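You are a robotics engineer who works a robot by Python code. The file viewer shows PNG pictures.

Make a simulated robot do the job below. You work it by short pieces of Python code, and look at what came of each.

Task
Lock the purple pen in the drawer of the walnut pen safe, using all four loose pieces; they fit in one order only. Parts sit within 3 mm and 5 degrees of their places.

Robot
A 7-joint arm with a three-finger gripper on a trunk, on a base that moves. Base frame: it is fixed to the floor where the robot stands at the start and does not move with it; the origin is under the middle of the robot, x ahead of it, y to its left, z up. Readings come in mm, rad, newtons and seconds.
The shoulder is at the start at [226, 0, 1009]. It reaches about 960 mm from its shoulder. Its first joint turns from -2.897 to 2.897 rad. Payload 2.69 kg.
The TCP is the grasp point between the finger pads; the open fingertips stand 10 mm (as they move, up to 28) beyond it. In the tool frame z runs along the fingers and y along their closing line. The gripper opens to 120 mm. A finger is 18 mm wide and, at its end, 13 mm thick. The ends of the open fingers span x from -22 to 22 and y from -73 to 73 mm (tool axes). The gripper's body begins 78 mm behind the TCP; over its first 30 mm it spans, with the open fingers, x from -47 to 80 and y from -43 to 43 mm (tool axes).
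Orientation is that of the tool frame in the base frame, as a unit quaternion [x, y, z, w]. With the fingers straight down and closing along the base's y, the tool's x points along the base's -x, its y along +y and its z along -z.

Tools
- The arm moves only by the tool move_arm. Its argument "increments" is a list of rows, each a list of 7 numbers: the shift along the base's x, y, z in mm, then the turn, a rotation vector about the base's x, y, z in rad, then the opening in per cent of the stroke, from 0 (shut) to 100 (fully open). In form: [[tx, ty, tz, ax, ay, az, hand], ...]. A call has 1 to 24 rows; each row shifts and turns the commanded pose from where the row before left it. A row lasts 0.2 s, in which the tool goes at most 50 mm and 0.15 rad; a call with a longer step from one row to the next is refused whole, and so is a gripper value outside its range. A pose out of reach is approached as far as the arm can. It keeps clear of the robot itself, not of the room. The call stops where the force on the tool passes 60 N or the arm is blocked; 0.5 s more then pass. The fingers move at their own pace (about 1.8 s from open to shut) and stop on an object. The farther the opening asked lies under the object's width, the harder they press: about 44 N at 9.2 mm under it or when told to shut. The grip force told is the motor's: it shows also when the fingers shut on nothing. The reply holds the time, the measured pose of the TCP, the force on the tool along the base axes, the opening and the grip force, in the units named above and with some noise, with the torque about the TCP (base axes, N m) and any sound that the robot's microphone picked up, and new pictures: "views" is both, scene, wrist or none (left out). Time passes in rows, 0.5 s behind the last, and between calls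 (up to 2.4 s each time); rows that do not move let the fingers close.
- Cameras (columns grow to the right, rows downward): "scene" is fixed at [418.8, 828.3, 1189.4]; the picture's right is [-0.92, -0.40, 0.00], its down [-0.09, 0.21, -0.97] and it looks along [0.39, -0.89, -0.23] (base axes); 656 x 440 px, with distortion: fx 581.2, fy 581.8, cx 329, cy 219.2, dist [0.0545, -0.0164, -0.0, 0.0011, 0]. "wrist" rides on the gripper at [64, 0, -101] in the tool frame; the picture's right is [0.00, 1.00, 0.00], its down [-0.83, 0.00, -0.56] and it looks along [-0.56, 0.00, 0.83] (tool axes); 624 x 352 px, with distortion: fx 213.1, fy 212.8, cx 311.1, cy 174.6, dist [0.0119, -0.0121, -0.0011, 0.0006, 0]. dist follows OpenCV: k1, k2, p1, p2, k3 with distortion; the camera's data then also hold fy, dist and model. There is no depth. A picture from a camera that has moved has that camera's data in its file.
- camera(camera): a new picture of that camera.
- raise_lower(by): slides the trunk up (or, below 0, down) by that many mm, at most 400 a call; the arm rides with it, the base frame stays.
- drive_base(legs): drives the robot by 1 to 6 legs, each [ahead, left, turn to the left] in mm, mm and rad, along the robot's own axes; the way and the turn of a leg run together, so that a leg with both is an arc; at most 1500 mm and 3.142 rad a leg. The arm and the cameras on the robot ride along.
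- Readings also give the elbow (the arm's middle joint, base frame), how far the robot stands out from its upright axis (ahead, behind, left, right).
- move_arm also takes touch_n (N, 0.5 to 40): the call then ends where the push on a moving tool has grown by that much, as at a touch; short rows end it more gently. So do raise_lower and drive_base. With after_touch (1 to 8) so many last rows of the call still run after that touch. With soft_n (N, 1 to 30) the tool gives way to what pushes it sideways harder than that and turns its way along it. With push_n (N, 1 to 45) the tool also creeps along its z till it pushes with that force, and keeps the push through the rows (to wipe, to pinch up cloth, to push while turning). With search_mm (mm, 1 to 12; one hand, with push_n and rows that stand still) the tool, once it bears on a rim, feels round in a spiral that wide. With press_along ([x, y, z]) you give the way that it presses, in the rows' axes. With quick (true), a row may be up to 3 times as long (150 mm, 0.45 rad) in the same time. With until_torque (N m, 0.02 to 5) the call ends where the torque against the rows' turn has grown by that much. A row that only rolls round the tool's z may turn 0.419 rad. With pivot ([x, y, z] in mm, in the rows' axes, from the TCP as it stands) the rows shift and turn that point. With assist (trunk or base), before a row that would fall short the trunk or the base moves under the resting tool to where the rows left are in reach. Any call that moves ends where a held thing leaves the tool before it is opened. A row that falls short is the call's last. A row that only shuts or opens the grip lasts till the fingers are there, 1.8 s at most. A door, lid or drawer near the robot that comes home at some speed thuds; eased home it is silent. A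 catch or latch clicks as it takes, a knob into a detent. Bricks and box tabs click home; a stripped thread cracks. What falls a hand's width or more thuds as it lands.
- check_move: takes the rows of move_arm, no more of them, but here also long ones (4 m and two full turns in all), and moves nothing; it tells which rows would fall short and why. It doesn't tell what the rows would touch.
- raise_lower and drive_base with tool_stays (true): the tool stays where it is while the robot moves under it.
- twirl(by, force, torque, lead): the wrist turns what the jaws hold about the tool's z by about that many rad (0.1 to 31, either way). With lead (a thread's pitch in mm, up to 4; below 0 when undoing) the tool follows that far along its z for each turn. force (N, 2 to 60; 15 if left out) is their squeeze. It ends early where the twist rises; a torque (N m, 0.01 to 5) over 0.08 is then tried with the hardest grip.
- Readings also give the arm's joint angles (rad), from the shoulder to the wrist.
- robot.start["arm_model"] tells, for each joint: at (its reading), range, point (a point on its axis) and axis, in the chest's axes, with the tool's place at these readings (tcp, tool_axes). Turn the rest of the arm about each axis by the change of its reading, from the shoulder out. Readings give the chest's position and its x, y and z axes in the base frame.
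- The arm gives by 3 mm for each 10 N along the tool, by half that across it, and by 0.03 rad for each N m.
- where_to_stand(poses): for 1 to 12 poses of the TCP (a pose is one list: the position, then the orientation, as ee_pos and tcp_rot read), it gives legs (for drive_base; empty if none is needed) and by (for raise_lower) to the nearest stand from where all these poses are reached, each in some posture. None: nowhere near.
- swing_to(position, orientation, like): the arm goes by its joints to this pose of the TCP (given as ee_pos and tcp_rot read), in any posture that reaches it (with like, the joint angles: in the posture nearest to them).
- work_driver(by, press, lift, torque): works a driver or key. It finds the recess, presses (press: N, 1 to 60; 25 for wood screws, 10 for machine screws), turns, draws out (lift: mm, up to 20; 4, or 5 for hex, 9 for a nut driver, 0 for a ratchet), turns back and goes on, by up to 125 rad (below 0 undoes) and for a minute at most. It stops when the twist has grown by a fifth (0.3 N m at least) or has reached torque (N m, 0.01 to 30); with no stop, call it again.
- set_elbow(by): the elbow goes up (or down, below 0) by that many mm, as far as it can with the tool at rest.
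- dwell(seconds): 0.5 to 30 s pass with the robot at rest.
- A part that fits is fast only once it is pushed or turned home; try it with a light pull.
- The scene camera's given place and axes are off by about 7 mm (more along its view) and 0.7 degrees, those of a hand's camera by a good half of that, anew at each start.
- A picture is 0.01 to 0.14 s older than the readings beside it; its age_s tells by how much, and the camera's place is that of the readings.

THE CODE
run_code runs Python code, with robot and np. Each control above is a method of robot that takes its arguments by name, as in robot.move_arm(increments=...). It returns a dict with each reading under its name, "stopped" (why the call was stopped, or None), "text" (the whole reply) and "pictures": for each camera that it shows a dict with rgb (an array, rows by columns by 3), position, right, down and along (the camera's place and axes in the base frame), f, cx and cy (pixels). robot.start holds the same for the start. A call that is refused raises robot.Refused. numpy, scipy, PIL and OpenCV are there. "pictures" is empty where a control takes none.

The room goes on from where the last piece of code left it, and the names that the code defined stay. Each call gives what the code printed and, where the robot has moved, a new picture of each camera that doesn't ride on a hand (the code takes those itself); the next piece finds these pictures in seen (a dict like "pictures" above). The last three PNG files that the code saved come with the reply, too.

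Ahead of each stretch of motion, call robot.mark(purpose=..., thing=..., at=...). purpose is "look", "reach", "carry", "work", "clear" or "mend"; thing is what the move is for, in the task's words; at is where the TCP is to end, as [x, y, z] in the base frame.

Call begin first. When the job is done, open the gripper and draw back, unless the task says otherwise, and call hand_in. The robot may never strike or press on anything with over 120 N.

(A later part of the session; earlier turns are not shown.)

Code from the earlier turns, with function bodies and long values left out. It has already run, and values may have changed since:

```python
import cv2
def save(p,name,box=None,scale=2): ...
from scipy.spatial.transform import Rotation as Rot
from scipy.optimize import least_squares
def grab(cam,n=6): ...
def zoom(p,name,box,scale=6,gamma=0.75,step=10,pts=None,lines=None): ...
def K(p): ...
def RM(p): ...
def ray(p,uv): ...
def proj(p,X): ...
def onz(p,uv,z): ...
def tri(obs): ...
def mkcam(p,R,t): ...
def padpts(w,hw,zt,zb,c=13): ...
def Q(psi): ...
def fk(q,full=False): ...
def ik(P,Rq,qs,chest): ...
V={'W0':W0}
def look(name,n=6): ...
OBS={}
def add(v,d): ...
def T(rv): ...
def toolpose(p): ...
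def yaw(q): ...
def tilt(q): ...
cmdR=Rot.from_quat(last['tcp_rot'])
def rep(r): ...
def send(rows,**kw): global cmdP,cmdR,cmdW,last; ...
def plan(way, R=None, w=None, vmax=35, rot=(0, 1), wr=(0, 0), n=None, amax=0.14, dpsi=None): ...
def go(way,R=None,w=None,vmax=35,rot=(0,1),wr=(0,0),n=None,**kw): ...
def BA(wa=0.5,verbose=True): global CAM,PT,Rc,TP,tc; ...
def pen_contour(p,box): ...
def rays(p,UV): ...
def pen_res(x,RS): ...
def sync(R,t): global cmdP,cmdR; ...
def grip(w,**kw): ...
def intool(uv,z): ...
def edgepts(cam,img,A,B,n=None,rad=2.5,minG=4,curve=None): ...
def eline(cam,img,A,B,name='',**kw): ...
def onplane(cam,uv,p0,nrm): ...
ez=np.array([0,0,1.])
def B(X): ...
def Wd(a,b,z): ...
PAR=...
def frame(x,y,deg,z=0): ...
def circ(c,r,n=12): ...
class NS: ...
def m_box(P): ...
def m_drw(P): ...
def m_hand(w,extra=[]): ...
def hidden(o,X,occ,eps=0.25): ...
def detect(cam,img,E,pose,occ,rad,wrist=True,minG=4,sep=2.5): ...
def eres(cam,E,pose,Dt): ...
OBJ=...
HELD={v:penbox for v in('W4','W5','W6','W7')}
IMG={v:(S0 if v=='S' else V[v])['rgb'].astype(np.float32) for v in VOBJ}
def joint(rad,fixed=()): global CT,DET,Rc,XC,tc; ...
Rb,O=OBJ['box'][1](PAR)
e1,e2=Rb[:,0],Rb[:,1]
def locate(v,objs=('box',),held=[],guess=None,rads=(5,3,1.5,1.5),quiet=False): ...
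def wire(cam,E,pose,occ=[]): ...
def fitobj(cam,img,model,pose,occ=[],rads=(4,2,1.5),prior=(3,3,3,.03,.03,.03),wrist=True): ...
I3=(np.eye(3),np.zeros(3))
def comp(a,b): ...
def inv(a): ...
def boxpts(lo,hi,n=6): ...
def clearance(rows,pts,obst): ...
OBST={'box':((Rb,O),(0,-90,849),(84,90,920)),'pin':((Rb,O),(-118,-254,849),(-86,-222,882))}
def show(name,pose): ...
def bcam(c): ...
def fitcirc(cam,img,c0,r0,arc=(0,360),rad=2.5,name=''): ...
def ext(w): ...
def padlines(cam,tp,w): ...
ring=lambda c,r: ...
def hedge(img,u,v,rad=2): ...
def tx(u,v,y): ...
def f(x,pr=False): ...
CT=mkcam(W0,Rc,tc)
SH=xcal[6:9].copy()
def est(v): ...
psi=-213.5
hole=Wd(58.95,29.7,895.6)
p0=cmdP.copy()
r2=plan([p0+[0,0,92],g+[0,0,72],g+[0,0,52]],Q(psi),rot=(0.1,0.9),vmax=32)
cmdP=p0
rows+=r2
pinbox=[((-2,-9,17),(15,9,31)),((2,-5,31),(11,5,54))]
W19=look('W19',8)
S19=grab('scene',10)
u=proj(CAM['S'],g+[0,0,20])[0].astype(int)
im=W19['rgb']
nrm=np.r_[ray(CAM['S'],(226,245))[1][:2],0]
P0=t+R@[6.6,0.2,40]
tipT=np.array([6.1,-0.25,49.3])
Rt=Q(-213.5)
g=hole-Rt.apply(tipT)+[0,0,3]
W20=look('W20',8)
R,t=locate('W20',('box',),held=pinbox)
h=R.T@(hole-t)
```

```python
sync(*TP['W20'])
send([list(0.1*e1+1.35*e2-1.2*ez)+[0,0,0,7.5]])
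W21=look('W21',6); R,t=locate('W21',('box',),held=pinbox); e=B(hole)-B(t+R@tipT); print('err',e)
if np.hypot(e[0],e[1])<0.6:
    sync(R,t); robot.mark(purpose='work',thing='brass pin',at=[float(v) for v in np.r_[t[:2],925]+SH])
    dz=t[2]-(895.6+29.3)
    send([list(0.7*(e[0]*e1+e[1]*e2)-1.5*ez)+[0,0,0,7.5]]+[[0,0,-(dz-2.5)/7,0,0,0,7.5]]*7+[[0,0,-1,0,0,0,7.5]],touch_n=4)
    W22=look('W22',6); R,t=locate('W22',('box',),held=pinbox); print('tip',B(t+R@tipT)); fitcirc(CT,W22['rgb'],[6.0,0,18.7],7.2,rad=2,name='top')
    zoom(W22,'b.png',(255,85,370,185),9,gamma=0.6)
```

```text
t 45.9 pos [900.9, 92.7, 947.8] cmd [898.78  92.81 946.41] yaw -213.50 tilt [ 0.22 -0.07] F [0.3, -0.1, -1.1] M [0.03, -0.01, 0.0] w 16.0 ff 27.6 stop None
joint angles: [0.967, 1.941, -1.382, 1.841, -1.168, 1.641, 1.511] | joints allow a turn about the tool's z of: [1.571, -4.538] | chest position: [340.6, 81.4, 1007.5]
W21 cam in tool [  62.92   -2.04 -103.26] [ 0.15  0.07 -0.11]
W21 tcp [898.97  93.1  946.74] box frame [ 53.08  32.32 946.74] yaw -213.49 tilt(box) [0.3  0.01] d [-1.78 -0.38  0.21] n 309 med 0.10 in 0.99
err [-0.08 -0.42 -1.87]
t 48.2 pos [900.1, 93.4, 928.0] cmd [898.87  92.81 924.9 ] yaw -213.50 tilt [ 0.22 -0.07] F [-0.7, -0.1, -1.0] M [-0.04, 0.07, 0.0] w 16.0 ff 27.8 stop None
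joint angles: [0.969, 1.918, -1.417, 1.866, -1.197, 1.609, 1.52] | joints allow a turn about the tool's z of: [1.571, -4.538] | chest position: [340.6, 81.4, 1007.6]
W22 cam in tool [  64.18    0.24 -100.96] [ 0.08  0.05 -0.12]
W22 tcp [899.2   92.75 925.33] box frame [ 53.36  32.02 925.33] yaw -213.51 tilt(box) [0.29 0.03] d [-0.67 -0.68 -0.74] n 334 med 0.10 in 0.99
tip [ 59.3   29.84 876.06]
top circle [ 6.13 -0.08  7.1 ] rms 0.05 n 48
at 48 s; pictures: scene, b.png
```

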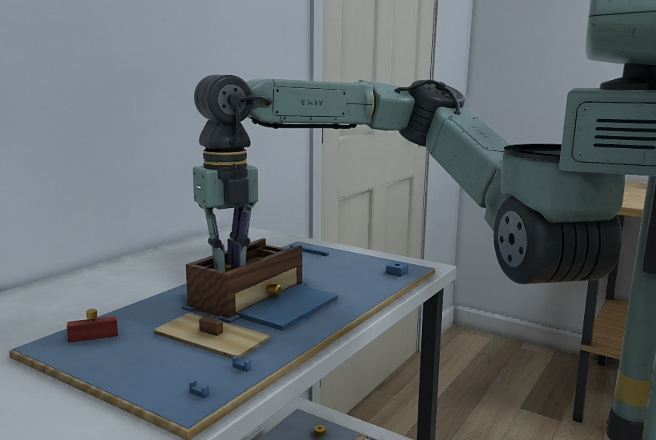

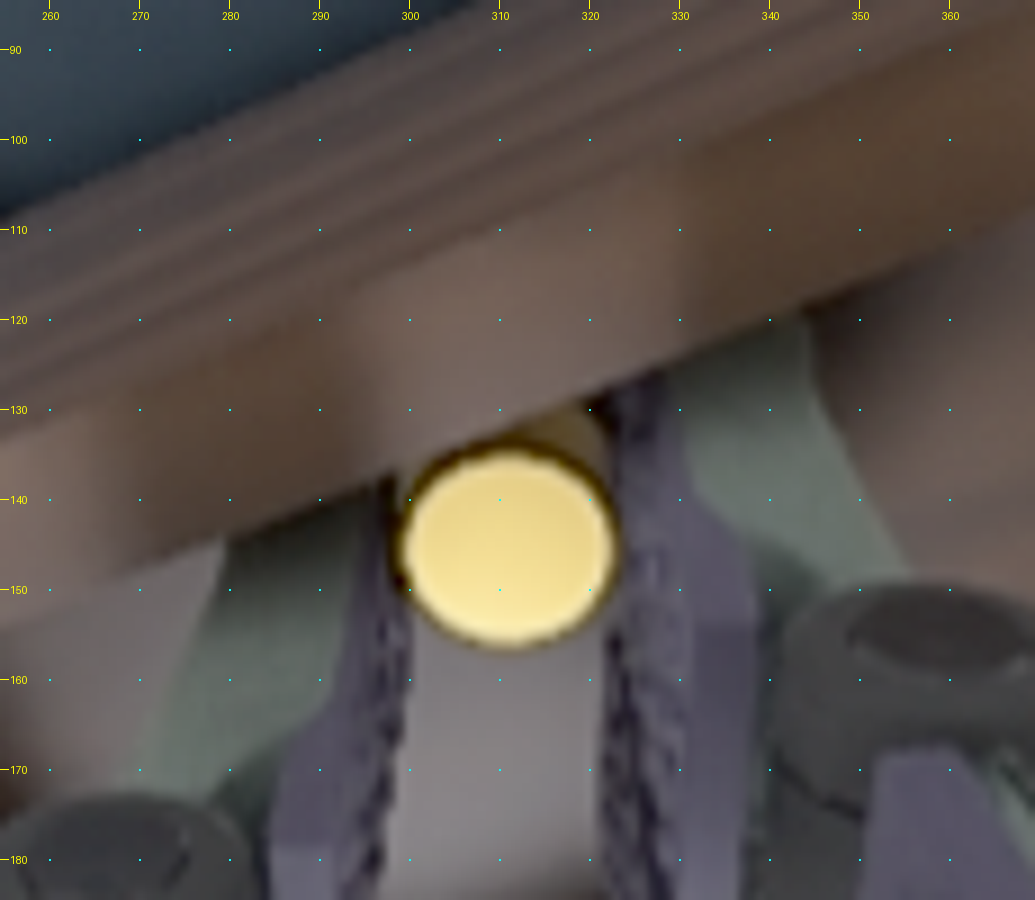

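```python
send([[0,0,-0.7,0,0,0,7.5],[0,0,-0.6,0,0,0,7.5]],touch_n=3)
robot.mark(purpose='clear',thing='brass pin',at=[899,93,965])
grip(20)
def top_rect(l,w,z,c=0,cx=0): return [((cx-l+c,s*w,z),(cx+l-c,s*w,z)) for s in(-1,1)]+[((cx+s*l,-w+c,z),(cx+s*l,w-c,z)) for s in(-1,1)]
def m_lid(P):   # z=0 at the plate's top
    p=NS(P);E=top_rect(p.ll,p.lw,0,5.5)+top_rect(p.ll,p.lw,-p.lt,5.5)+top_rect(p.gl,p.gw,p.gh,1,p.gx)
    E+=[((p.gx+a*p.gl,b*p.gw,0),(p.gx+a*p.gl,b*p.gw,p.gh)) for a in(-1,1) for b in(-1,1)]+top_rect(p.gl,p.gw,0,1,p.gx)
    return np.array(E,float),np.array([((-p.ll,-p.lw,-p.lt),(p.ll,p.lw,0)),((p.gx-p.gl,-p.gw,-1),(p.gx+p.gl,p.gw,p.gh))],float)
def m_key(P):   # z=0 at the block's top
    p=NS(P);E=top_rect(p.kl,p.kw,0,1)+top_rect(p.kl2,p.kw2,-p.kh,1)+[((a*p.kl,b*p.kw,0),(a*p.kl2,b*p.kw2,-p.kh)) for a in(-1,1) for b in(-1,1)]+circ((0,0,p.nh),p.nr,10)
    return np.array(E,float),np.array([((-p.kl,-p.kw,-p.kh),(p.kl,p.kw,0)),((-6.5,-6.5,5),(6.5,6.5,p.nh)),((-4,-4,-1),(4,4,6))],float)
for v in('W2','W4','W1'): pass
print([onz(CAM['W1'],uv,853.5) for uv in((327.5,77.2),(370.7,83.3),(348.7,162.6),(314,158.3))])
print([onz(CAM['W19'],uv,871.5) for uv in((82,121),(84,134),(144.5,145.5),(146,133))])
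cs=np.array([onz(CAM['W1'],uv,853.5) for uv in((327.5,77.2),(370.7,83.3),(348.7,162.6),(314,158.3))]); d=cs[2]+cs[3]-cs[0]-cs[1]
PAR.update(lx=cs[:,0].mean(),ly=cs[:,1].mean(),lth=np.degrees(np.arctan2(d[1],d[0])),lz=853.5,ll=np.linalg.norm(d)/4,lw=35.2,lt=4.5,gl=15.,gw=6.,gh=16.,gx=0.)
kn=tri([(CAM[v],OBS['keyknob'][v]) for v in('S','W1','W2')]+[(CAM['W19'],(104.5,139))]);print(kn)
PAR.update(kx=kn[0][0],ky=kn[0][1],kth=43.,kz=872.,kl=30.2,kw=7.,kl2=30.2,kw2=7.,kh=23.,nh=kn[0][2]-872,nr=6.8)
OBJ['lid']=(m_lid,lambda P:frame(P['lx'],P['ly'],P['lth'],P['lz'])); OBJ['key']=(m_key,lambda P:frame(P['kx'],P['ky'],P['kth'],P['kz']))
IMG['S']=S19['rgb'].astype(np.float32)
def fitpar(o,views,keys,rads=(3,2,1.5),held={}):
    for rad in rads:
        D={}
        for v in views:
            occ=[(OBJ[k][1](PAR),OBJ[k][0](PAR)[1]) for k in(o,'box')]
            if v!='S': occ.append((TP[v],m_hand(V[v]['w'],held.get(v,[]))))
            D[v]=detect(CAM[v],IMG[v],OBJ[o][0](PAR)[0],OBJ[o][1](PAR),occ,rad*(0.7 if v in('W0','W1','S') else 1),v!='S',sep=2.2)
        p0=np.array([PAR[k] for k in keys])
        def f(x):
            P=dict(PAR);P.update(zip(keys,x));r=np.concatenate([eres(CAM[v],OBJ[o][0](P)[0],OBJ[o][1](P),D[v]) for v in views])/0.5
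            return np.r_[np.sign(r)*np.sqrt(np.log1p(r*r)),(x-p0)/2]
        r=least_squares(f,p0,x_scale='jac');PAR.update(zip(keys,r.x))
    print({k:round(float(PAR[k]),2) for k in keys},{v:(len(D[v]),round(float(np.median(abs(eres(CAM[v],OBJ[o][0](PAR)[0],OBJ[o][1](PAR),D[v])))),2)) for v in views if len(D[v])})
fitpar('lid',['S','W0','W1','W2','W4','W5','W8','W19'],['lx','ly','lth','lz','ll','lw','lt','gl','gw','gh','gx'],held=HELD)
fitpar('key',['S','W1','W2','W19','W20','W22'],['kx','ky','kth','kz','kl','kw','kl2','kw2','kh','nh','nr'])
def ow(v,o): return wire(CAM[v],OBJ[o][0](PAR)[0],OBJ[o][1](PAR),[(OBJ[o][1](PAR),OBJ[o][0](PAR)[1])])
zoom(S19,'a.png',(55,300,280,368),7,lines=ow('S','lid')+ow('S','key'))
u=proj(CAM['W22'],[PAR['kx'],PAR['ky'],868])[0].astype(int); zoom(W22,'b.png',(max(0,u[0]-60),u[1]-35,u[0]+60,u[1]+35),10,lines=ow('W22','key'))
```

```text
t 49.4 pos [900.0, 93.5, 927.7] cmd [900.   93.5 927.7] yaw -213.50 tilt [ 0.22 -0.07] F [0.2, -0.6, 1.1] M [0.03, 0.0, 0.0] w 16.0 ff 27.0 stop stopped in row 2: the force on the tool changed by as much as was asked; the commanded pose now lies on the row's line, as far along as the tool got
joint angles: [0.97, 1.918, -1.417, 1.869, -1.197, 1.607, 1.52] | joints allow a turn about the tool's z of: [1.571, -4.538] | chest position: [340.6, 81.4, 1007.5] | stopped in row 2: the force on the tool changed by as much as was asked; the commanded pose now lies on the row's line, as far along as the tool got
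t 50.4 pos [900.0, 93.4, 927.7] cmd [900.   93.5 927.7] yaw -213.50 tilt [ 0.22 -0.07] F [-0.2, 0.8, 0.1] M [0.0, 0.0, 0.01] w 19.8 ff 0.0 stop None
mean force: [-0.1, -0.05, -0.09] | joint angles: [0.97, 1.918, -1.417, 1.869, -1.197, 1.607, 1.52] | joints allow a turn about the tool's z of: [1.571, -4.538] | chest position: [340.6, 81.4, 1007.5]
[array([774.29, 185.72, 853.5 ]), array([783.  , 255.43, 853.5 ]), array([930.61, 235.59, 853.5 ]), array([921.25, 166.32, 853.5 ])]
[array([1018.93,  292.23,  871.5 ]), array([1010.47,  305.25,  871.5 ]), array([966.65, 263.26, 871.5 ]), array([974.44, 248.72, 871.5 ])]
(array([992.43, 275.42, 887.04]), array([0.92, 0.54, 0.57, 0.5 ]))
{'lx': 851.67, 'ly': 210.28, 'lth': -7.68, 'lz': 855.24, 'll': 73.37, 'lw': 35.3, 'lt': 5.4, 'gl': 15.53, 'gw': 6.3, 'gh': 17.56, 'gx': 0.03} {'S': (110, 0.12), 'W0': (27, 0.21), 'W1': (36, 0.11), 'W2': (43, 0.09), 'W4': (38, 0.07), 'W5': (61, 0.09), 'W8': (41, 0.08), 'W19': (17, 0.02)}
{'kx': 992.39, 'ky': 275.76, 'kth': 42.57, 'kz': 873.07, 'kl': 29.98, 'kw': 6.77, 'kl2': 29.79, 'kw2': 6.82, 'kh': 22.94, 'nh': 14.01, 'nr': 6.56} {'S': (50, 0.29), 'W1': (21, 0.17), 'W2': (96, 0.18), 'W19': (68, 0.11), 'W20': (75, 0.1), 'W22': (86, 0.11)}
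at 50 s; pictures: scene, a.png, b.png
```

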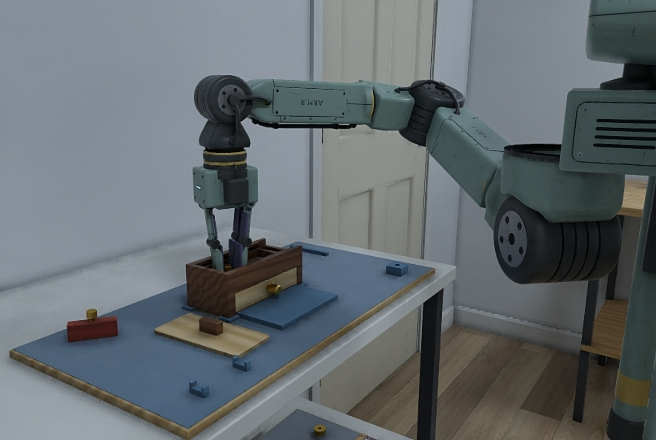

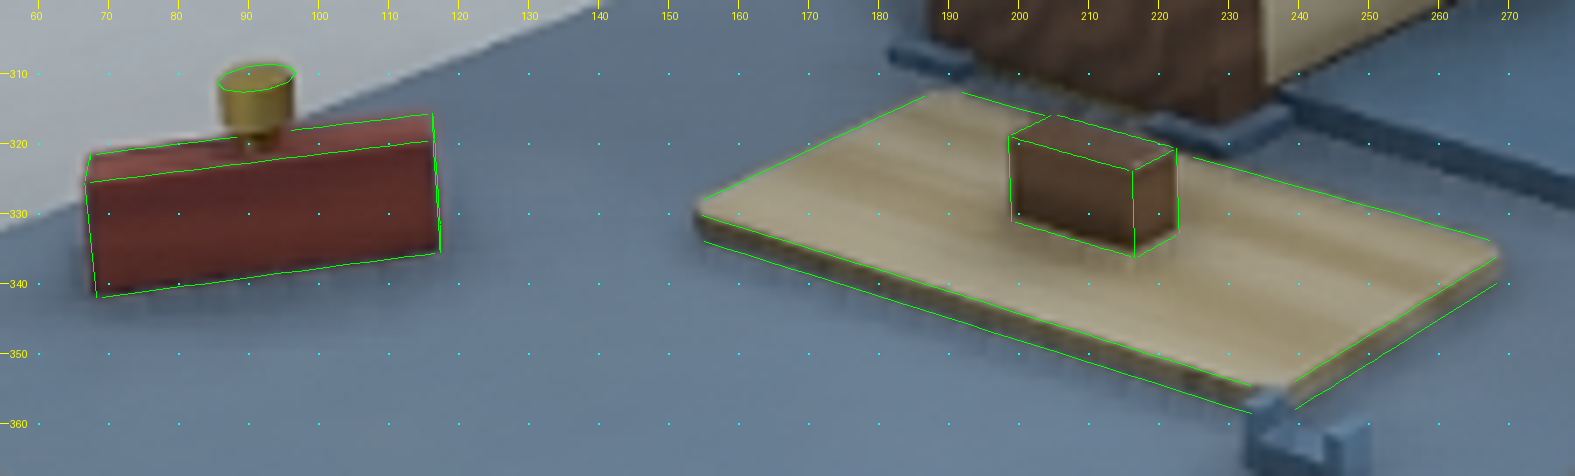

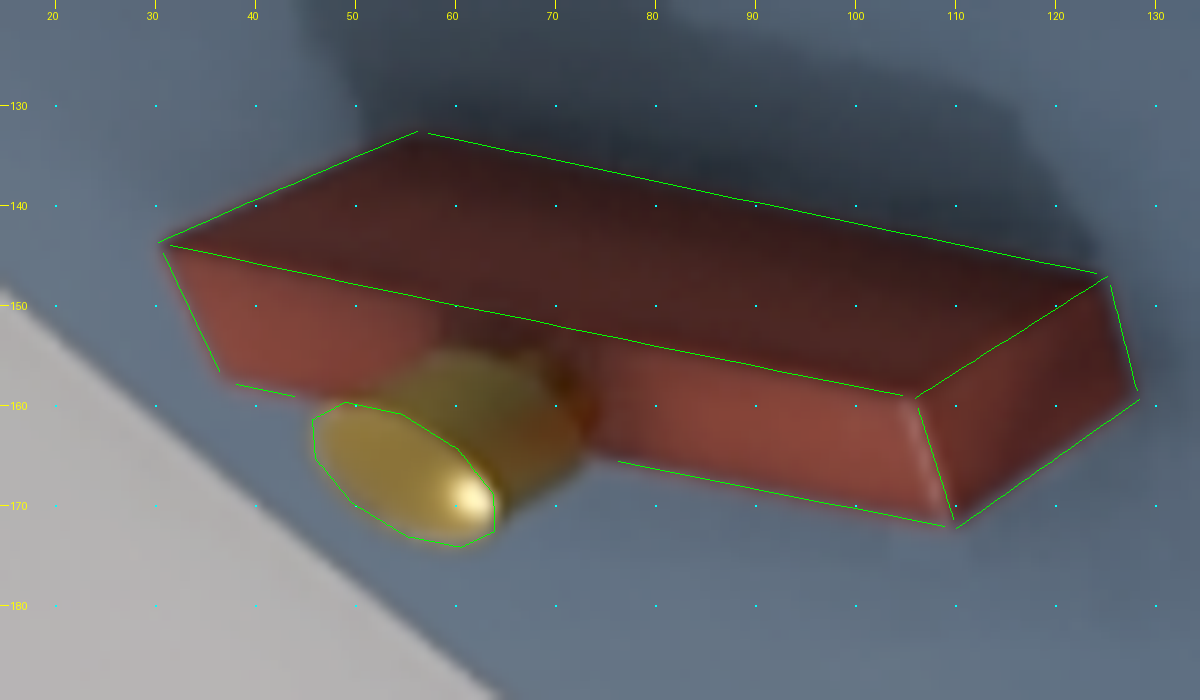

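```python
sync(TP['W22'][0],TP['W22'][1]-[0,0,0.6])
g=np.array([PAR['lx'],PAR['ly'],886.3])
send([[0,0,s_,0,0,0,20/1.2] for s_ in(4,10,14,10)])
W23=look('W23',5); R,t=locate('W23',('box',))
c=bcam(CAM['W23']); fitcirc(c,W23['rgb'],[59,29.7,906.3],7.2,rad=2,name='pin top')
zoom(W23,'b.png',(255,70,370,170),8,gamma=0.6)
sync(R,t); robot.mark(purpose='reach',thing='sliding lid',at=[float(v) for v in g+SH])
rows=plan([cmdP+[-8,25,6],g+[0,0,76],g+[0,0,24]],Q(PAR['lth']-180),28,rot=(0,0.7),vmax=30)
cl=clearance(rows,np.vstack([boxpts((-22,-28,-30),(22,28,28))]),{'box':OBST['box']}); print(len(rows),cl); assert cl['box']>8
send(rows)
W24=look('W24',6); R,t=locate('W24',('box',))
Lw=fitobj(CAM['W24'],W24['rgb'],m_lid(PAR),OBJ['lid'][1](PAR),[(TP['W24'],m_hand(28))],prior=(3,3,1,.002,.002,.03))
zoom(W24,'a.png',(0,0,624,352),2.5,step=50,lines=ow('W24','lid'))
```

```text
t 51.5 pos [900.1, 93.9, 964.6] cmd [899.2   92.75 962.73] yaw -213.46 tilt [ 0.22 -0.07] F [-0.5, 0.1, 0.1] M [0.03, 0.03, 0.0] w 19.8 ff 0.0 stop None
joint angles: [0.967, 1.963, -1.361, 1.82, -1.141, 1.66, 1.501] | joints allow a turn about the tool's z of: [1.571, -4.538] | chest position: [340.6, 81.4, 1007.5]
W23 cam in tool [  63.93    0.44 -102.76] [ 0.06  0.   -0.17]
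W23 tcp [898.58  93.6  962.86] box frame [ 52.6   32.75 962.86] yaw -213.45 tilt(box) [0.32 0.06] d [-1.2  -0.35 -0.36] n 310 med 0.11 in 0.98
pin top circle [59.17 29.77  7.01] rms 0.10 n 48
7 {'box': 10.9}
t 53.2 pos [854.1, 211.3, 912.5] cmd [851.67 210.28 910.3 ] yaw -187.68 tilt [-0.24 -0.21] F [-1.0, 0.0, 0.1] M [-0.01, 0.01, -0.01] w 27.8 ff 0.1 stop None
joint angles: [0.742, 1.916, -1.422, 1.969, -1.196, 1.573, 1.389] | joints allow a turn about the tool's z of: [1.745, -4.363] | chest position: [340.7, 81.4, 1007.6]
W24 cam in tool [  63.16   -0.57 -100.74] [ 0.22  0.1  -0.25]
W24 tcp [853.82 210.74 909.99] box frame [-11.78 140.36 909.99] yaw -187.68 tilt(box) [-0.06 -0.06] d [ 0.09 -0.85 -0.47] n 190 med 0.15 in 0.98
fit d [-0.24  0.73 -0.1 ] [-0.04  0.04 -0.15] n 77 med 0.10 in 0.84
at 53 s; pictures: scene, b.png, a.png
```

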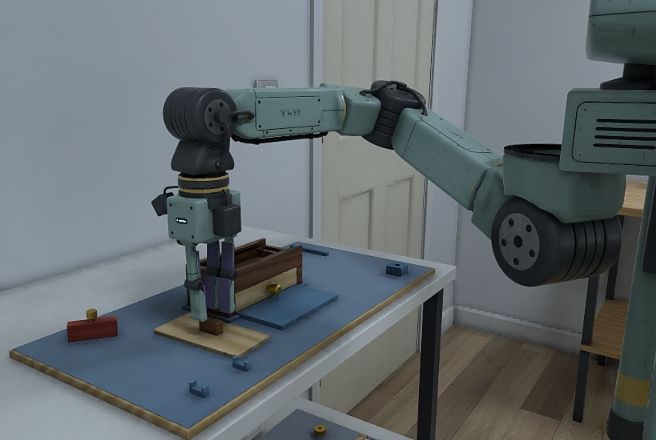

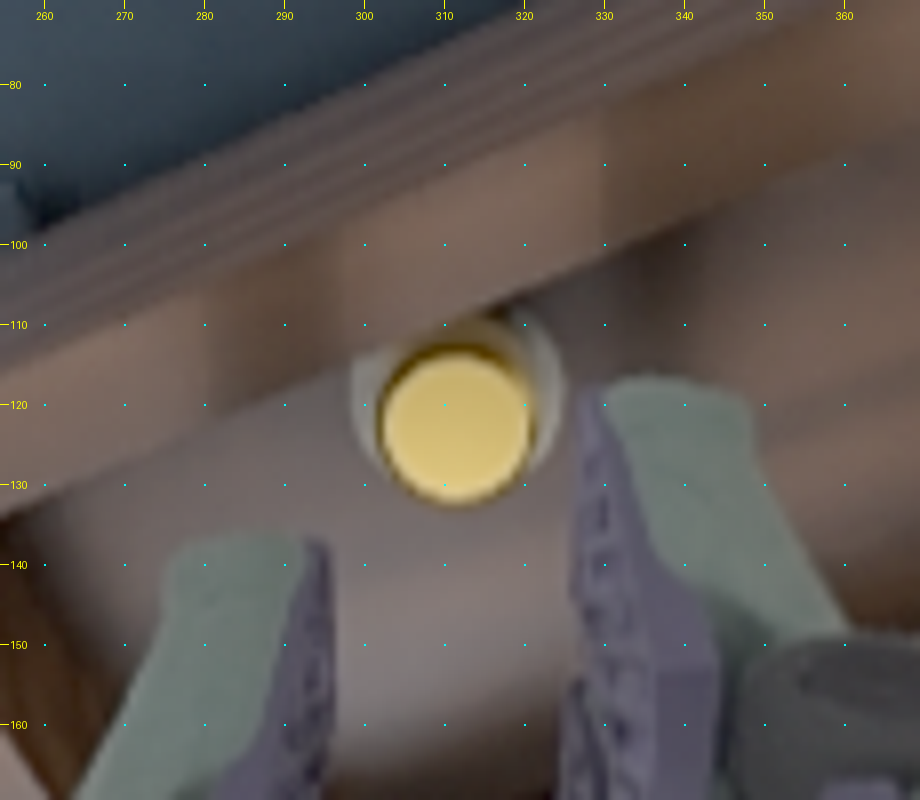

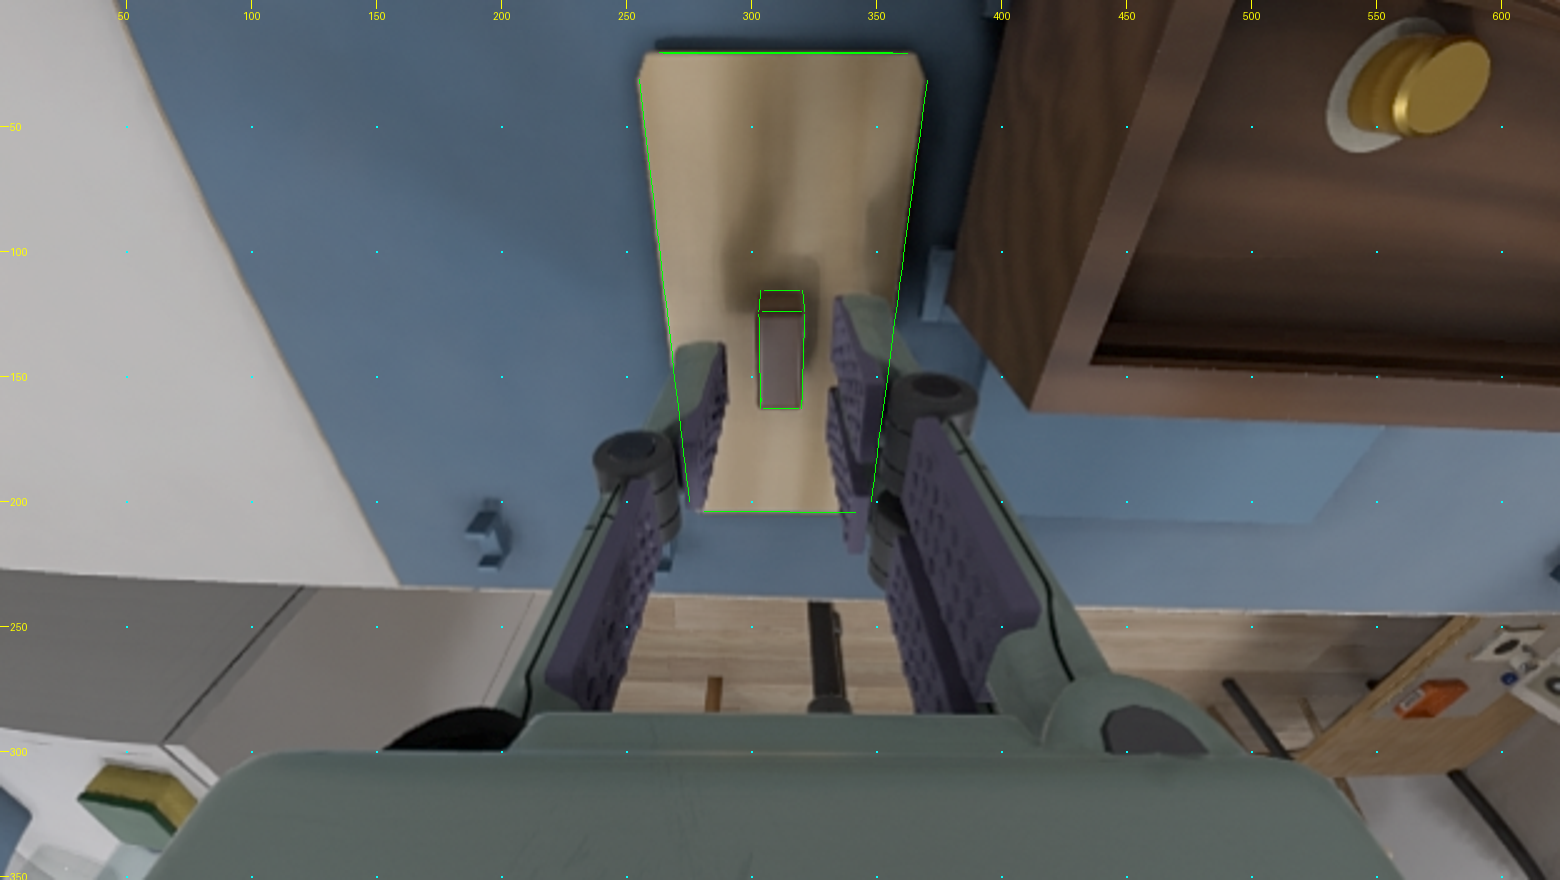

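```python
sync(*TP['W24']); g=np.r_[Lw[1][:2],886.3]
go([g],Q(-187.83),24,vmax=11)
grip(4)
W25=look('W25',6); R,t=locate('W25',('box',))
Lh=fitobj(CT,W25['rgb'],m_lid(PAR),comp(inv(TP['W25']),Lw),[(I3,m_hand(12.5))],prior=(3,3,1,.01,.01,.03)); print(Lh[1]); show('lid',comp(TP['W25'],Lh))
# brightness profile down the inner face of the front wall
for v in('W24','W22','W8'):
    zs=np.arange(904,921,0.5); bs=np.linspace(*((0,60) if v=='W24' else (-50,-10)),40)
    pr=[]
    for z in zs:
        U=proj(CAM[v],[Wd(11.08,b,z) for b in bs]).astype(np.float32); pr.append(cv2.remap(IMG[v],U[None,:,0],U[None,:,1],cv2.INTER_CUBIC)[0,:,0].mean())
    print(v,[(float(z),int(p)) for z,p in zip(zs,pr)])
zoom(W25,'a.png',(0,0,624,352),2.5,step=50,lines=wire(CT,m_lid(PAR)[0],Lh,[(Lh,m_lid(PAR)[1])]))
```

```text
t 54.2 pos [851.9, 209.0, 889.4] cmd [851.43 211.01 886.3 ] yaw -187.68 tilt [-0.24 -0.21] F [0.1, -0.2, 0.1] M [-0.01, 0.0, -0.02] w 23.6 ff 0.0 stop None
joint angles: [0.744, 1.881, -1.452, 2.002, -1.237, 1.55, 1.408] | joints allow a turn about the tool's z of: [1.571, -4.363] | chest position: [340.6, 81.4, 1007.5]
t 55.2 pos [851.8, 209.1, 889.4] cmd [851.43 211.01 886.3 ] yaw -187.68 tilt [-0.24 -0.21] F [0.8, -0.8, 0.4] M [0.0, -0.01, -0.05] w 13.9 ff 41.3 stop None
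mean force: [-0.09, -0.11, -0.02] | joint angles: [0.745, 1.881, -1.452, 2.002, -1.237, 1.55, 1.408] | joints allow a turn about the tool's z of: [1.571, -4.363] | chest position: [340.6, 81.4, 1007.5]
W25 cam in tool [  64.14   -2.21 -102.55] [ 0.24  0.15 -0.2 ]
W25 tcp [850.81 209.66 887.47] box frame [-14.56 138.77 887.47] yaw -187.65 tilt(box) [-0.09 -0.07] d [-0.99 -0.15 -0.42] n 159 med 0.19 in 0.94
fit d [ 0.21  1.22 -0.16] [-0.75 -0.26 -0.37] n 98 med 0.11 in 0.86
[ 0.7  -0.24 32.17]
lid box frame [-13.92 139.   855.3 ] yaw 2.53 up-axis lean [0.26 0.8 ]
W24 [(904.0, 18), (904.5, 19), (905.0, 19), (905.5, 20), (906.0, 20), (906.5, 21), (907.0, 22), (907.5, 21), (908.0, 20), (908.5, 18), (909.0, 15), (909.5, 12), (910.0, 10), (910.5, 9), (911.0, 9), (911.5, 8), (912.0, 9), (912.5, 8), (913.0, 8), (913.5, 8), (914.0, 9), (914.5, 10), (915.0, 14), (915.5, 19), (916.0, 23), (916.5, 25), (917.0, 26), (917.5, 25), (918.0, 24), (918.5, 25), (919.0, 30), (919.5, 40), (920.0, 50), (920.5, 57)]
W22 [(904.0, 13), (904.5, 13), (905.0, 13), (905.5, 14), (906.0, 14), (906.5, 15), (907.0, 16), (907.5, 16), (908.0, 16), (908.5, 14), (909.0, 11), (909.5, 9), (910.0, 8), (910.5, 7), (911.0, 7), (911.5, 7), (912.0, 6), (912.5, 6), (913.0, 6), (913.5, 6), (914.0, 5), (914.5, 6), (915.0, 8), (915.5, 11), (916.0, 15), (916.5, 17), (917.0, 18), (917.5, 18), (918.0, 18), (918.5, 20), (919.0, 26), (919.5, 37), (920.0, 51), (920.5, 61)]
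W8 [(904.0, 20), (904.5, 21), (905.0, 22), (905.5, 22), (906.0, 23), (906.5, 23), (907.0, 24), (907.5, 24), (908.0, 24), (908.5, 22), (909.0, 19), (909.5, 17), (910.0, 15), (910.5, 14), (911.0, 13), (911.5, 13), (912.0, 12), (912.5, 12), (913.0, 12), (913.5, 12), (914.0, 12), (914.5, 12), (915.0, 15), (915.5, 19), (916.0, 23), (916.5, 26), (917.0, 27), (917.5, 28), (918.0, 27), (918.5, 28), (919.0, 33), (919.5, 45), (920.0, 61), (920.5, 74)]
at 55 s; pictures: scene, a.png
```

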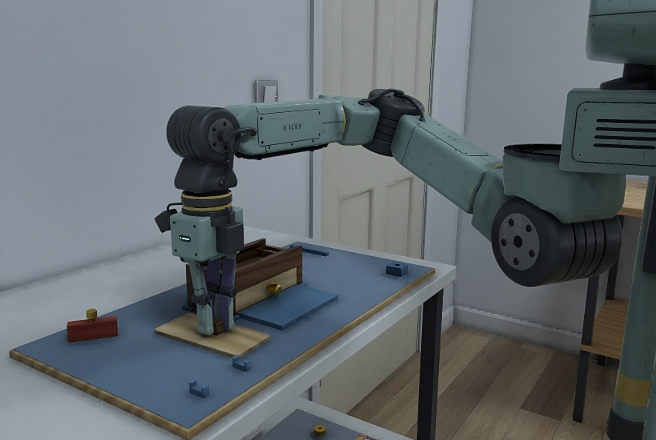

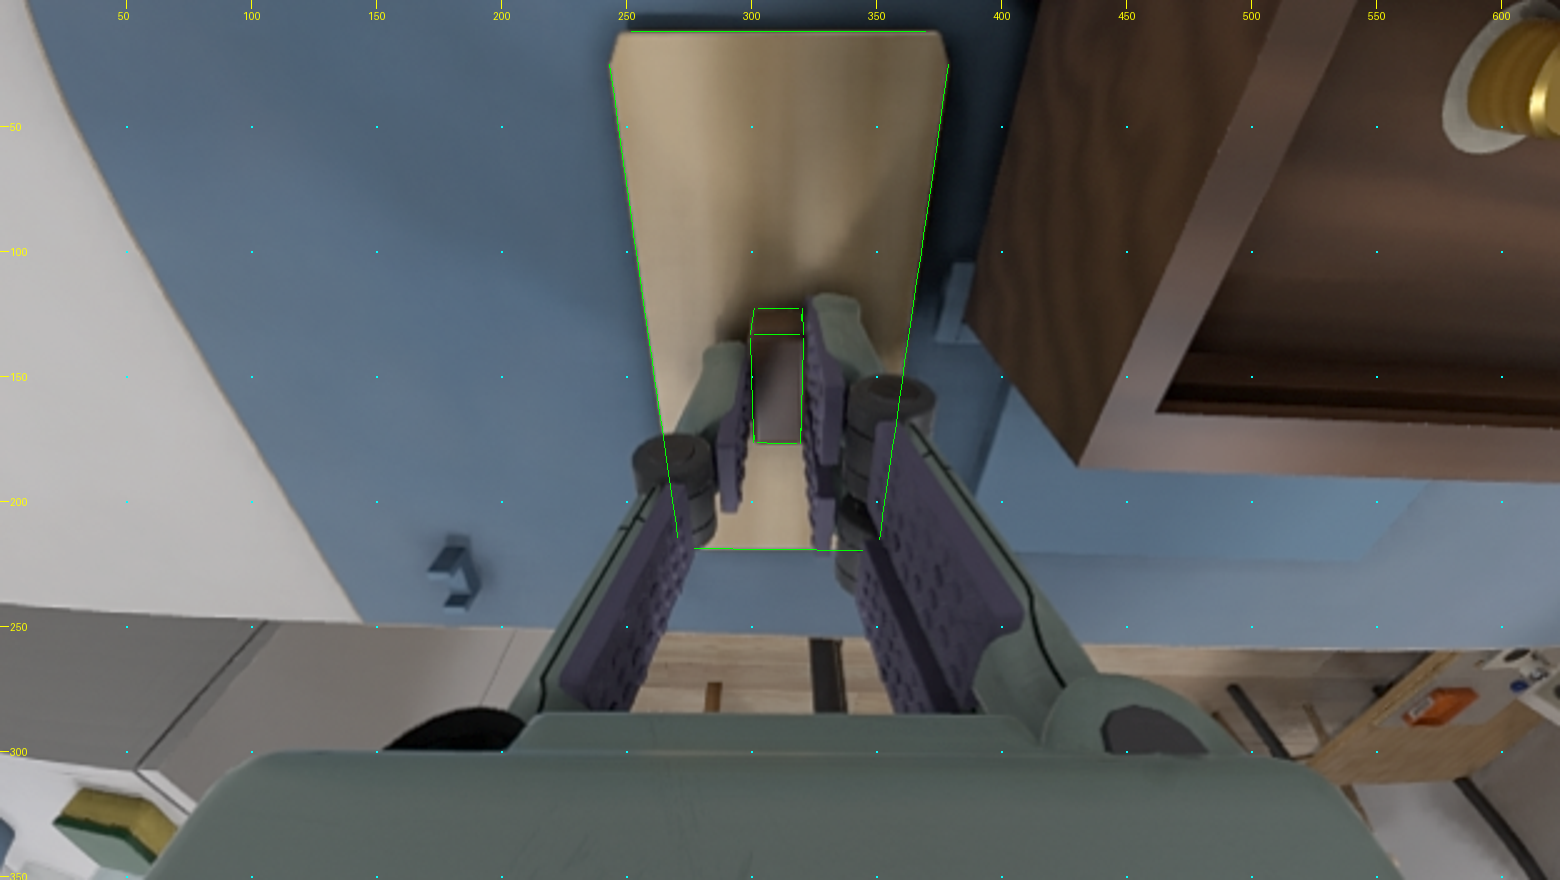

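```python
PAR['gw']=6.6
Lh=fitobj(CT,W25['rgb'],m_lid(PAR),(np.diag([1,-1,-1.]),np.array([0.7,0,32.2])),[(I3,m_hand(13.5))],prior=(2,2,1,.001,.002,.01)); print(Lh[1])
def lidpose(b,z,a=PAR['D']/2): return (frame(0,0,PAR['th']+90)[0],Wd(a,b,z))
Ht=comp(lidpose(-170,916.2),inv(Lh)); Hf=comp(lidpose(8,914.2),inv(Lh))
sync(*TP['W25']); robot.mark(purpose='carry',thing='sliding lid',at=[float(v) for v in Ht[1]+SH])
rows=plan([cmdP+3*e2+[0,0,92],Ht[1]-14*e2+[0,0,32],Ht[1]],Rot.from_matrix(Ht[0]),rot=(0.2,0.8),vmax=32)
cl=clearance(rows,boxpts((-73.4,-35.3,-5.4),(73.4,35.3,0),9)@Lh[0].T+Lh[1],{'box':OBST['box']}); print(len(rows),cl); assert cl['box']>6
print(robot.check_move(increments=[[float(v) for v in r_] for r_ in rows])['text'])
send(rows)
lidbox=[((-74,-37,31),(75,37,39)),((-16,-8,13),(17,8,32))]
def lidlook(name,n=6):
    global Lh
    W=look(name,n); R,t=locate(name,('box',),held=lidbox)
    Lh=fitobj(CT,W['rgb'],m_lid(PAR),Lh,[(I3,m_hand(13.5)),(comp(inv(TP[name]),(Rb,O)),m_box(PAR)[1])],rads=(2,1.5),prior=(1,1,.5,.001,.004,.005)); show('lid',comp(TP[name],Lh))
    Lw=comp(TP[name],Lh); print('lead corners (top)',[B(Lw[1]+Lw[0]@[73.4,s*35.3,0]) for s in(1,-1)]); return W
W26=lidlook('W26')
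S26=grab('scene',8)
zoom(W26,'a.png',(0,0,624,352),2.5,step=50,lines=wire(CT,m_lid(PAR)[0],Lh,[(Lh,m_lid(PAR)[1])])+ow('W26','box'))
Lw=comp(TP['W26'],Lh); zoom(S26,'b.png',(245,200,355,270),13,lines=wire(CAM['S'],m_lid(PAR)[0],Lw,[(Lw,m_lid(PAR)[1]),((Rb,O),m_box(PAR)[1])]))
```

```text
fit d [-0.01 -0.11 -0.07] [-0.01 -0.08 -0.22] n 97 med 0.13 in 0.90
[ 0.69 -0.11 32.13]
20 {'box': 6.6}
every row is in reach
t 59.7 pos [853.0, -104.2, 947.9] cmd [ 852.85 -104.95  948.33] yaw -100.71 tilt [0.02 0.16] F [0.4, 0.3, -0.8] M [0.01, 0.0, 0.03] w 13.9 ff 41.0 stop None
joint angles: [1.395, 1.808, -1.283, 1.861, -1.253, 1.766, -0.852] | joints allow a turn about the tool's z of: [1.396, -2.094] | chest position: [340.6, 81.4, 1007.7]
W26 cam in tool [  64.58    0.33 -102.62] [ 0.03  0.33 -0.26]
W26 tcp [ 852.96 -102.94  946.49] box frame [  41.75 -168.72  946.49] yaw -100.54 tilt(box) [0.04 0.21] d [-0.12  0.97  0.  ] n 12 med 0.14 in 1.00
fit d [ 0.03 -0.08  0.03] [ 0.01 -0.12  0.11] n 98 med 0.10 in 0.90
lid box frame [  41.58 -167.89  914.32] yaw 89.55 up-axis lean [-0.04 -0.01]
lead corners (top) [array([  6.86, -94.21, 914.31]), array([ 77.45, -94.76, 914.35])]
at 60 s; pictures: scene, a.png, b.png
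```

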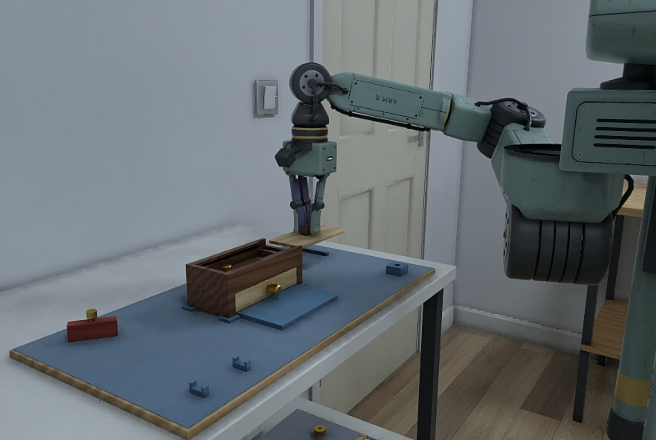

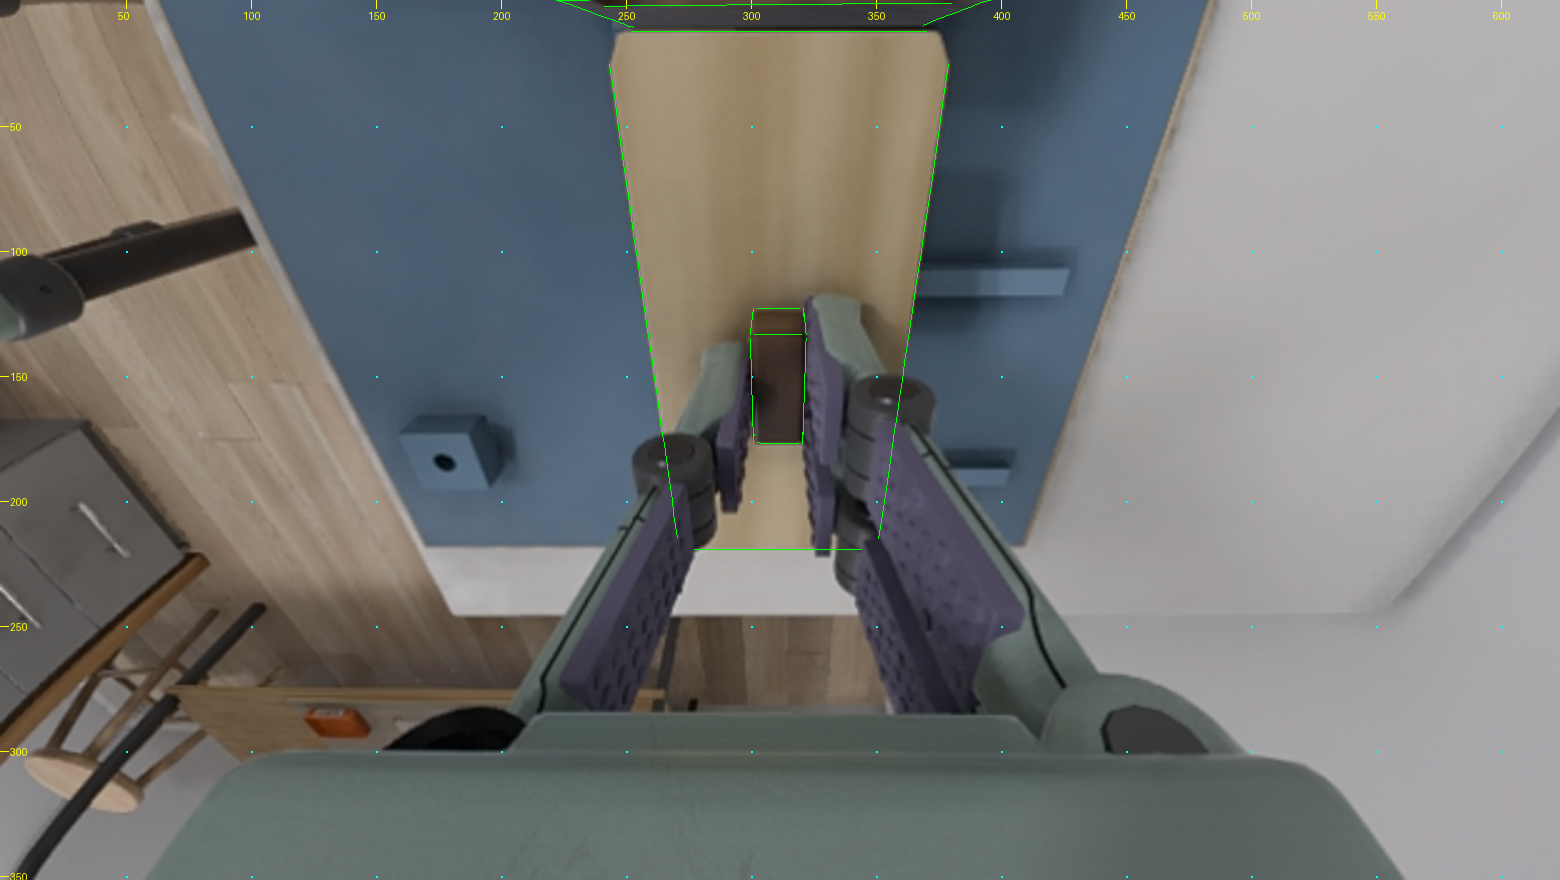

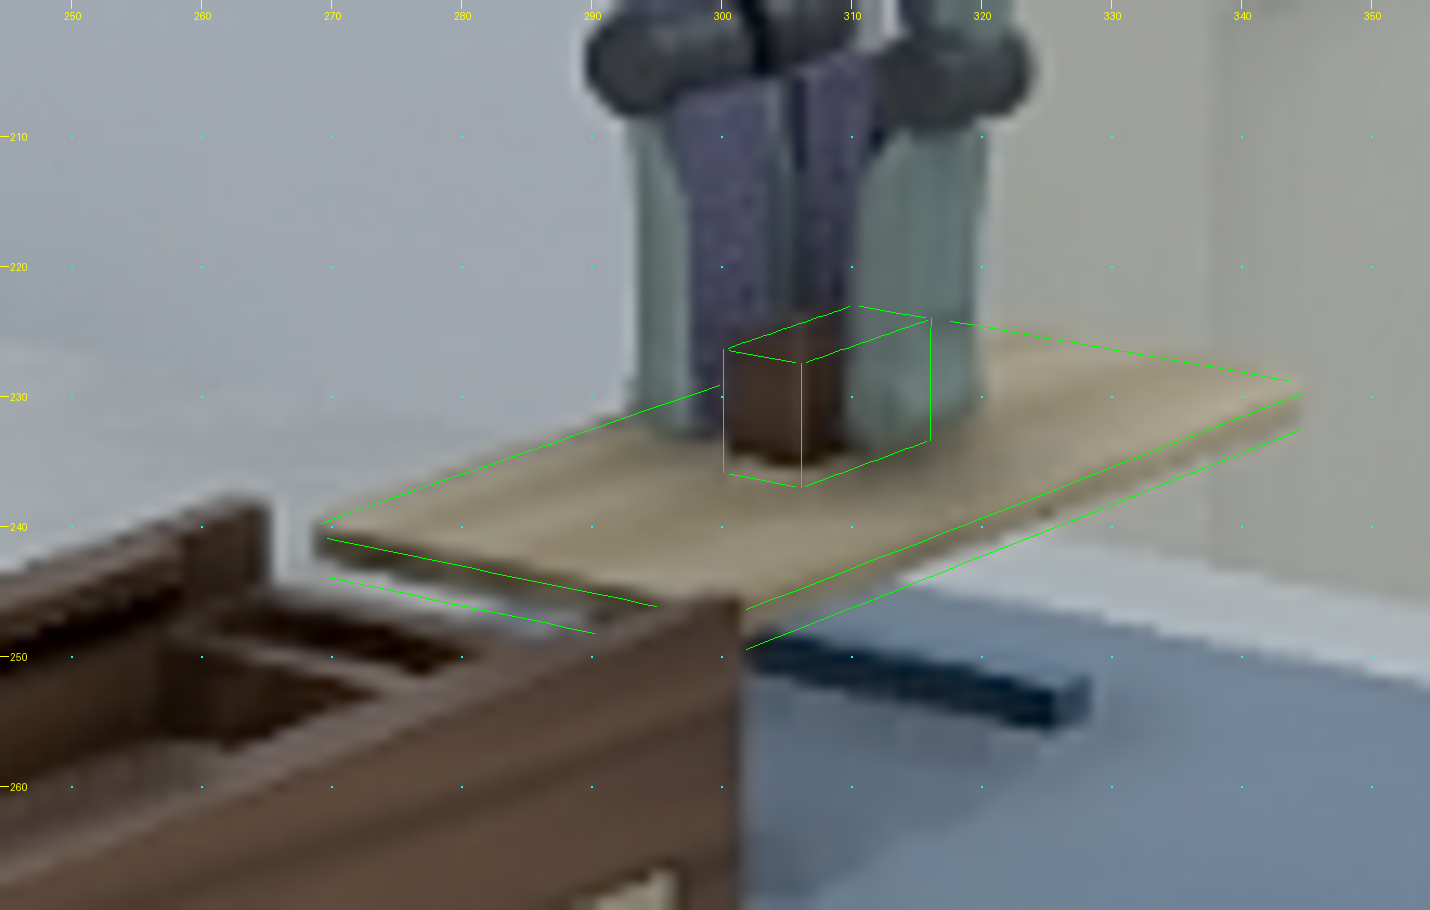

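```python
R,t=TP['W26']; sync(R,t+[0,0,0.9])
robot.mark(purpose='work',thing='sliding lid',at=[float(v) for v in Hf[1]+SH])
Ht=comp(lidpose(-155,916.0),inv(Lh)); d=Ht[1]-cmdP; rv=(Rot.from_matrix(Ht[0])*cmdR.inv()).as_rotvec(); print(Rb.T@d,np.degrees(rv))
db=d@e2; lat=d-db*e2; hw_=4/1.2
send([list(lat+e2*2)+list(rv)+[hw_]]+[list(e2*(db-2)/3)+[0,0,0,hw_]]*3,touch_n=4)
W27=lidlook('W27',8); S27=grab('scene',8)
zoom(W27,'a.png',(200,0,420,80),7,lines=wire(CT,m_lid(PAR)[0],Lh,[(Lh,m_lid(PAR)[1])])+ow('W27','box'))
Lw=comp(TP['W27'],Lh); zoom(S27,'b.png',(245,200,355,270),13,lines=wire(CAM['S'],m_lid(PAR)[0],Lw,[(Lw,m_lid(PAR)[1]),((Rb,O),m_box(PAR)[1])]))
```

```text
[ 0.32 12.89  0.78] [0.   0.04 0.45]
t 60.8 pos [856.8, -91.7, 950.2] cmd [855.51 -90.3  948.16] yaw -100.14 tilt [0.18 0.15] F [0.1, 0.9, 0.7] M [0.01, -0.01, -0.04] w 13.9 ff 41.3 stop None
joint angles: [1.375, 1.815, -1.279, 1.871, -1.244, 1.763, -0.829] | joints allow a turn about the tool's z of: [1.396, -2.094] | chest position: [340.7, 81.5, 1007.7]
W27 cam in tool [  64.46   -1.76 -102.21] [ 0.09  0.13 -0.29]
W27 tcp [854.69 -91.02 948.59] box frame [  41.38 -156.69  948.59] yaw -99.99 tilt(box) [0.12 0.21] d [-1.45  0.25 -0.06] n 15 med 0.06 in 1.00
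fit d [ 0.04 -0.04  0.04] [ 0.   -0.08  0.09] n 100 med 0.10 in 0.84
lid box frame [  41.21 -155.81  916.38] yaw 90.01 up-axis lean [-0.11  0.07]
lead corners (top) [array([  5.9 , -82.42, 916.21]), array([ 76.5 , -82.4 , 916.35])]
at 61 s; pictures: scene, a.png, b.png
```

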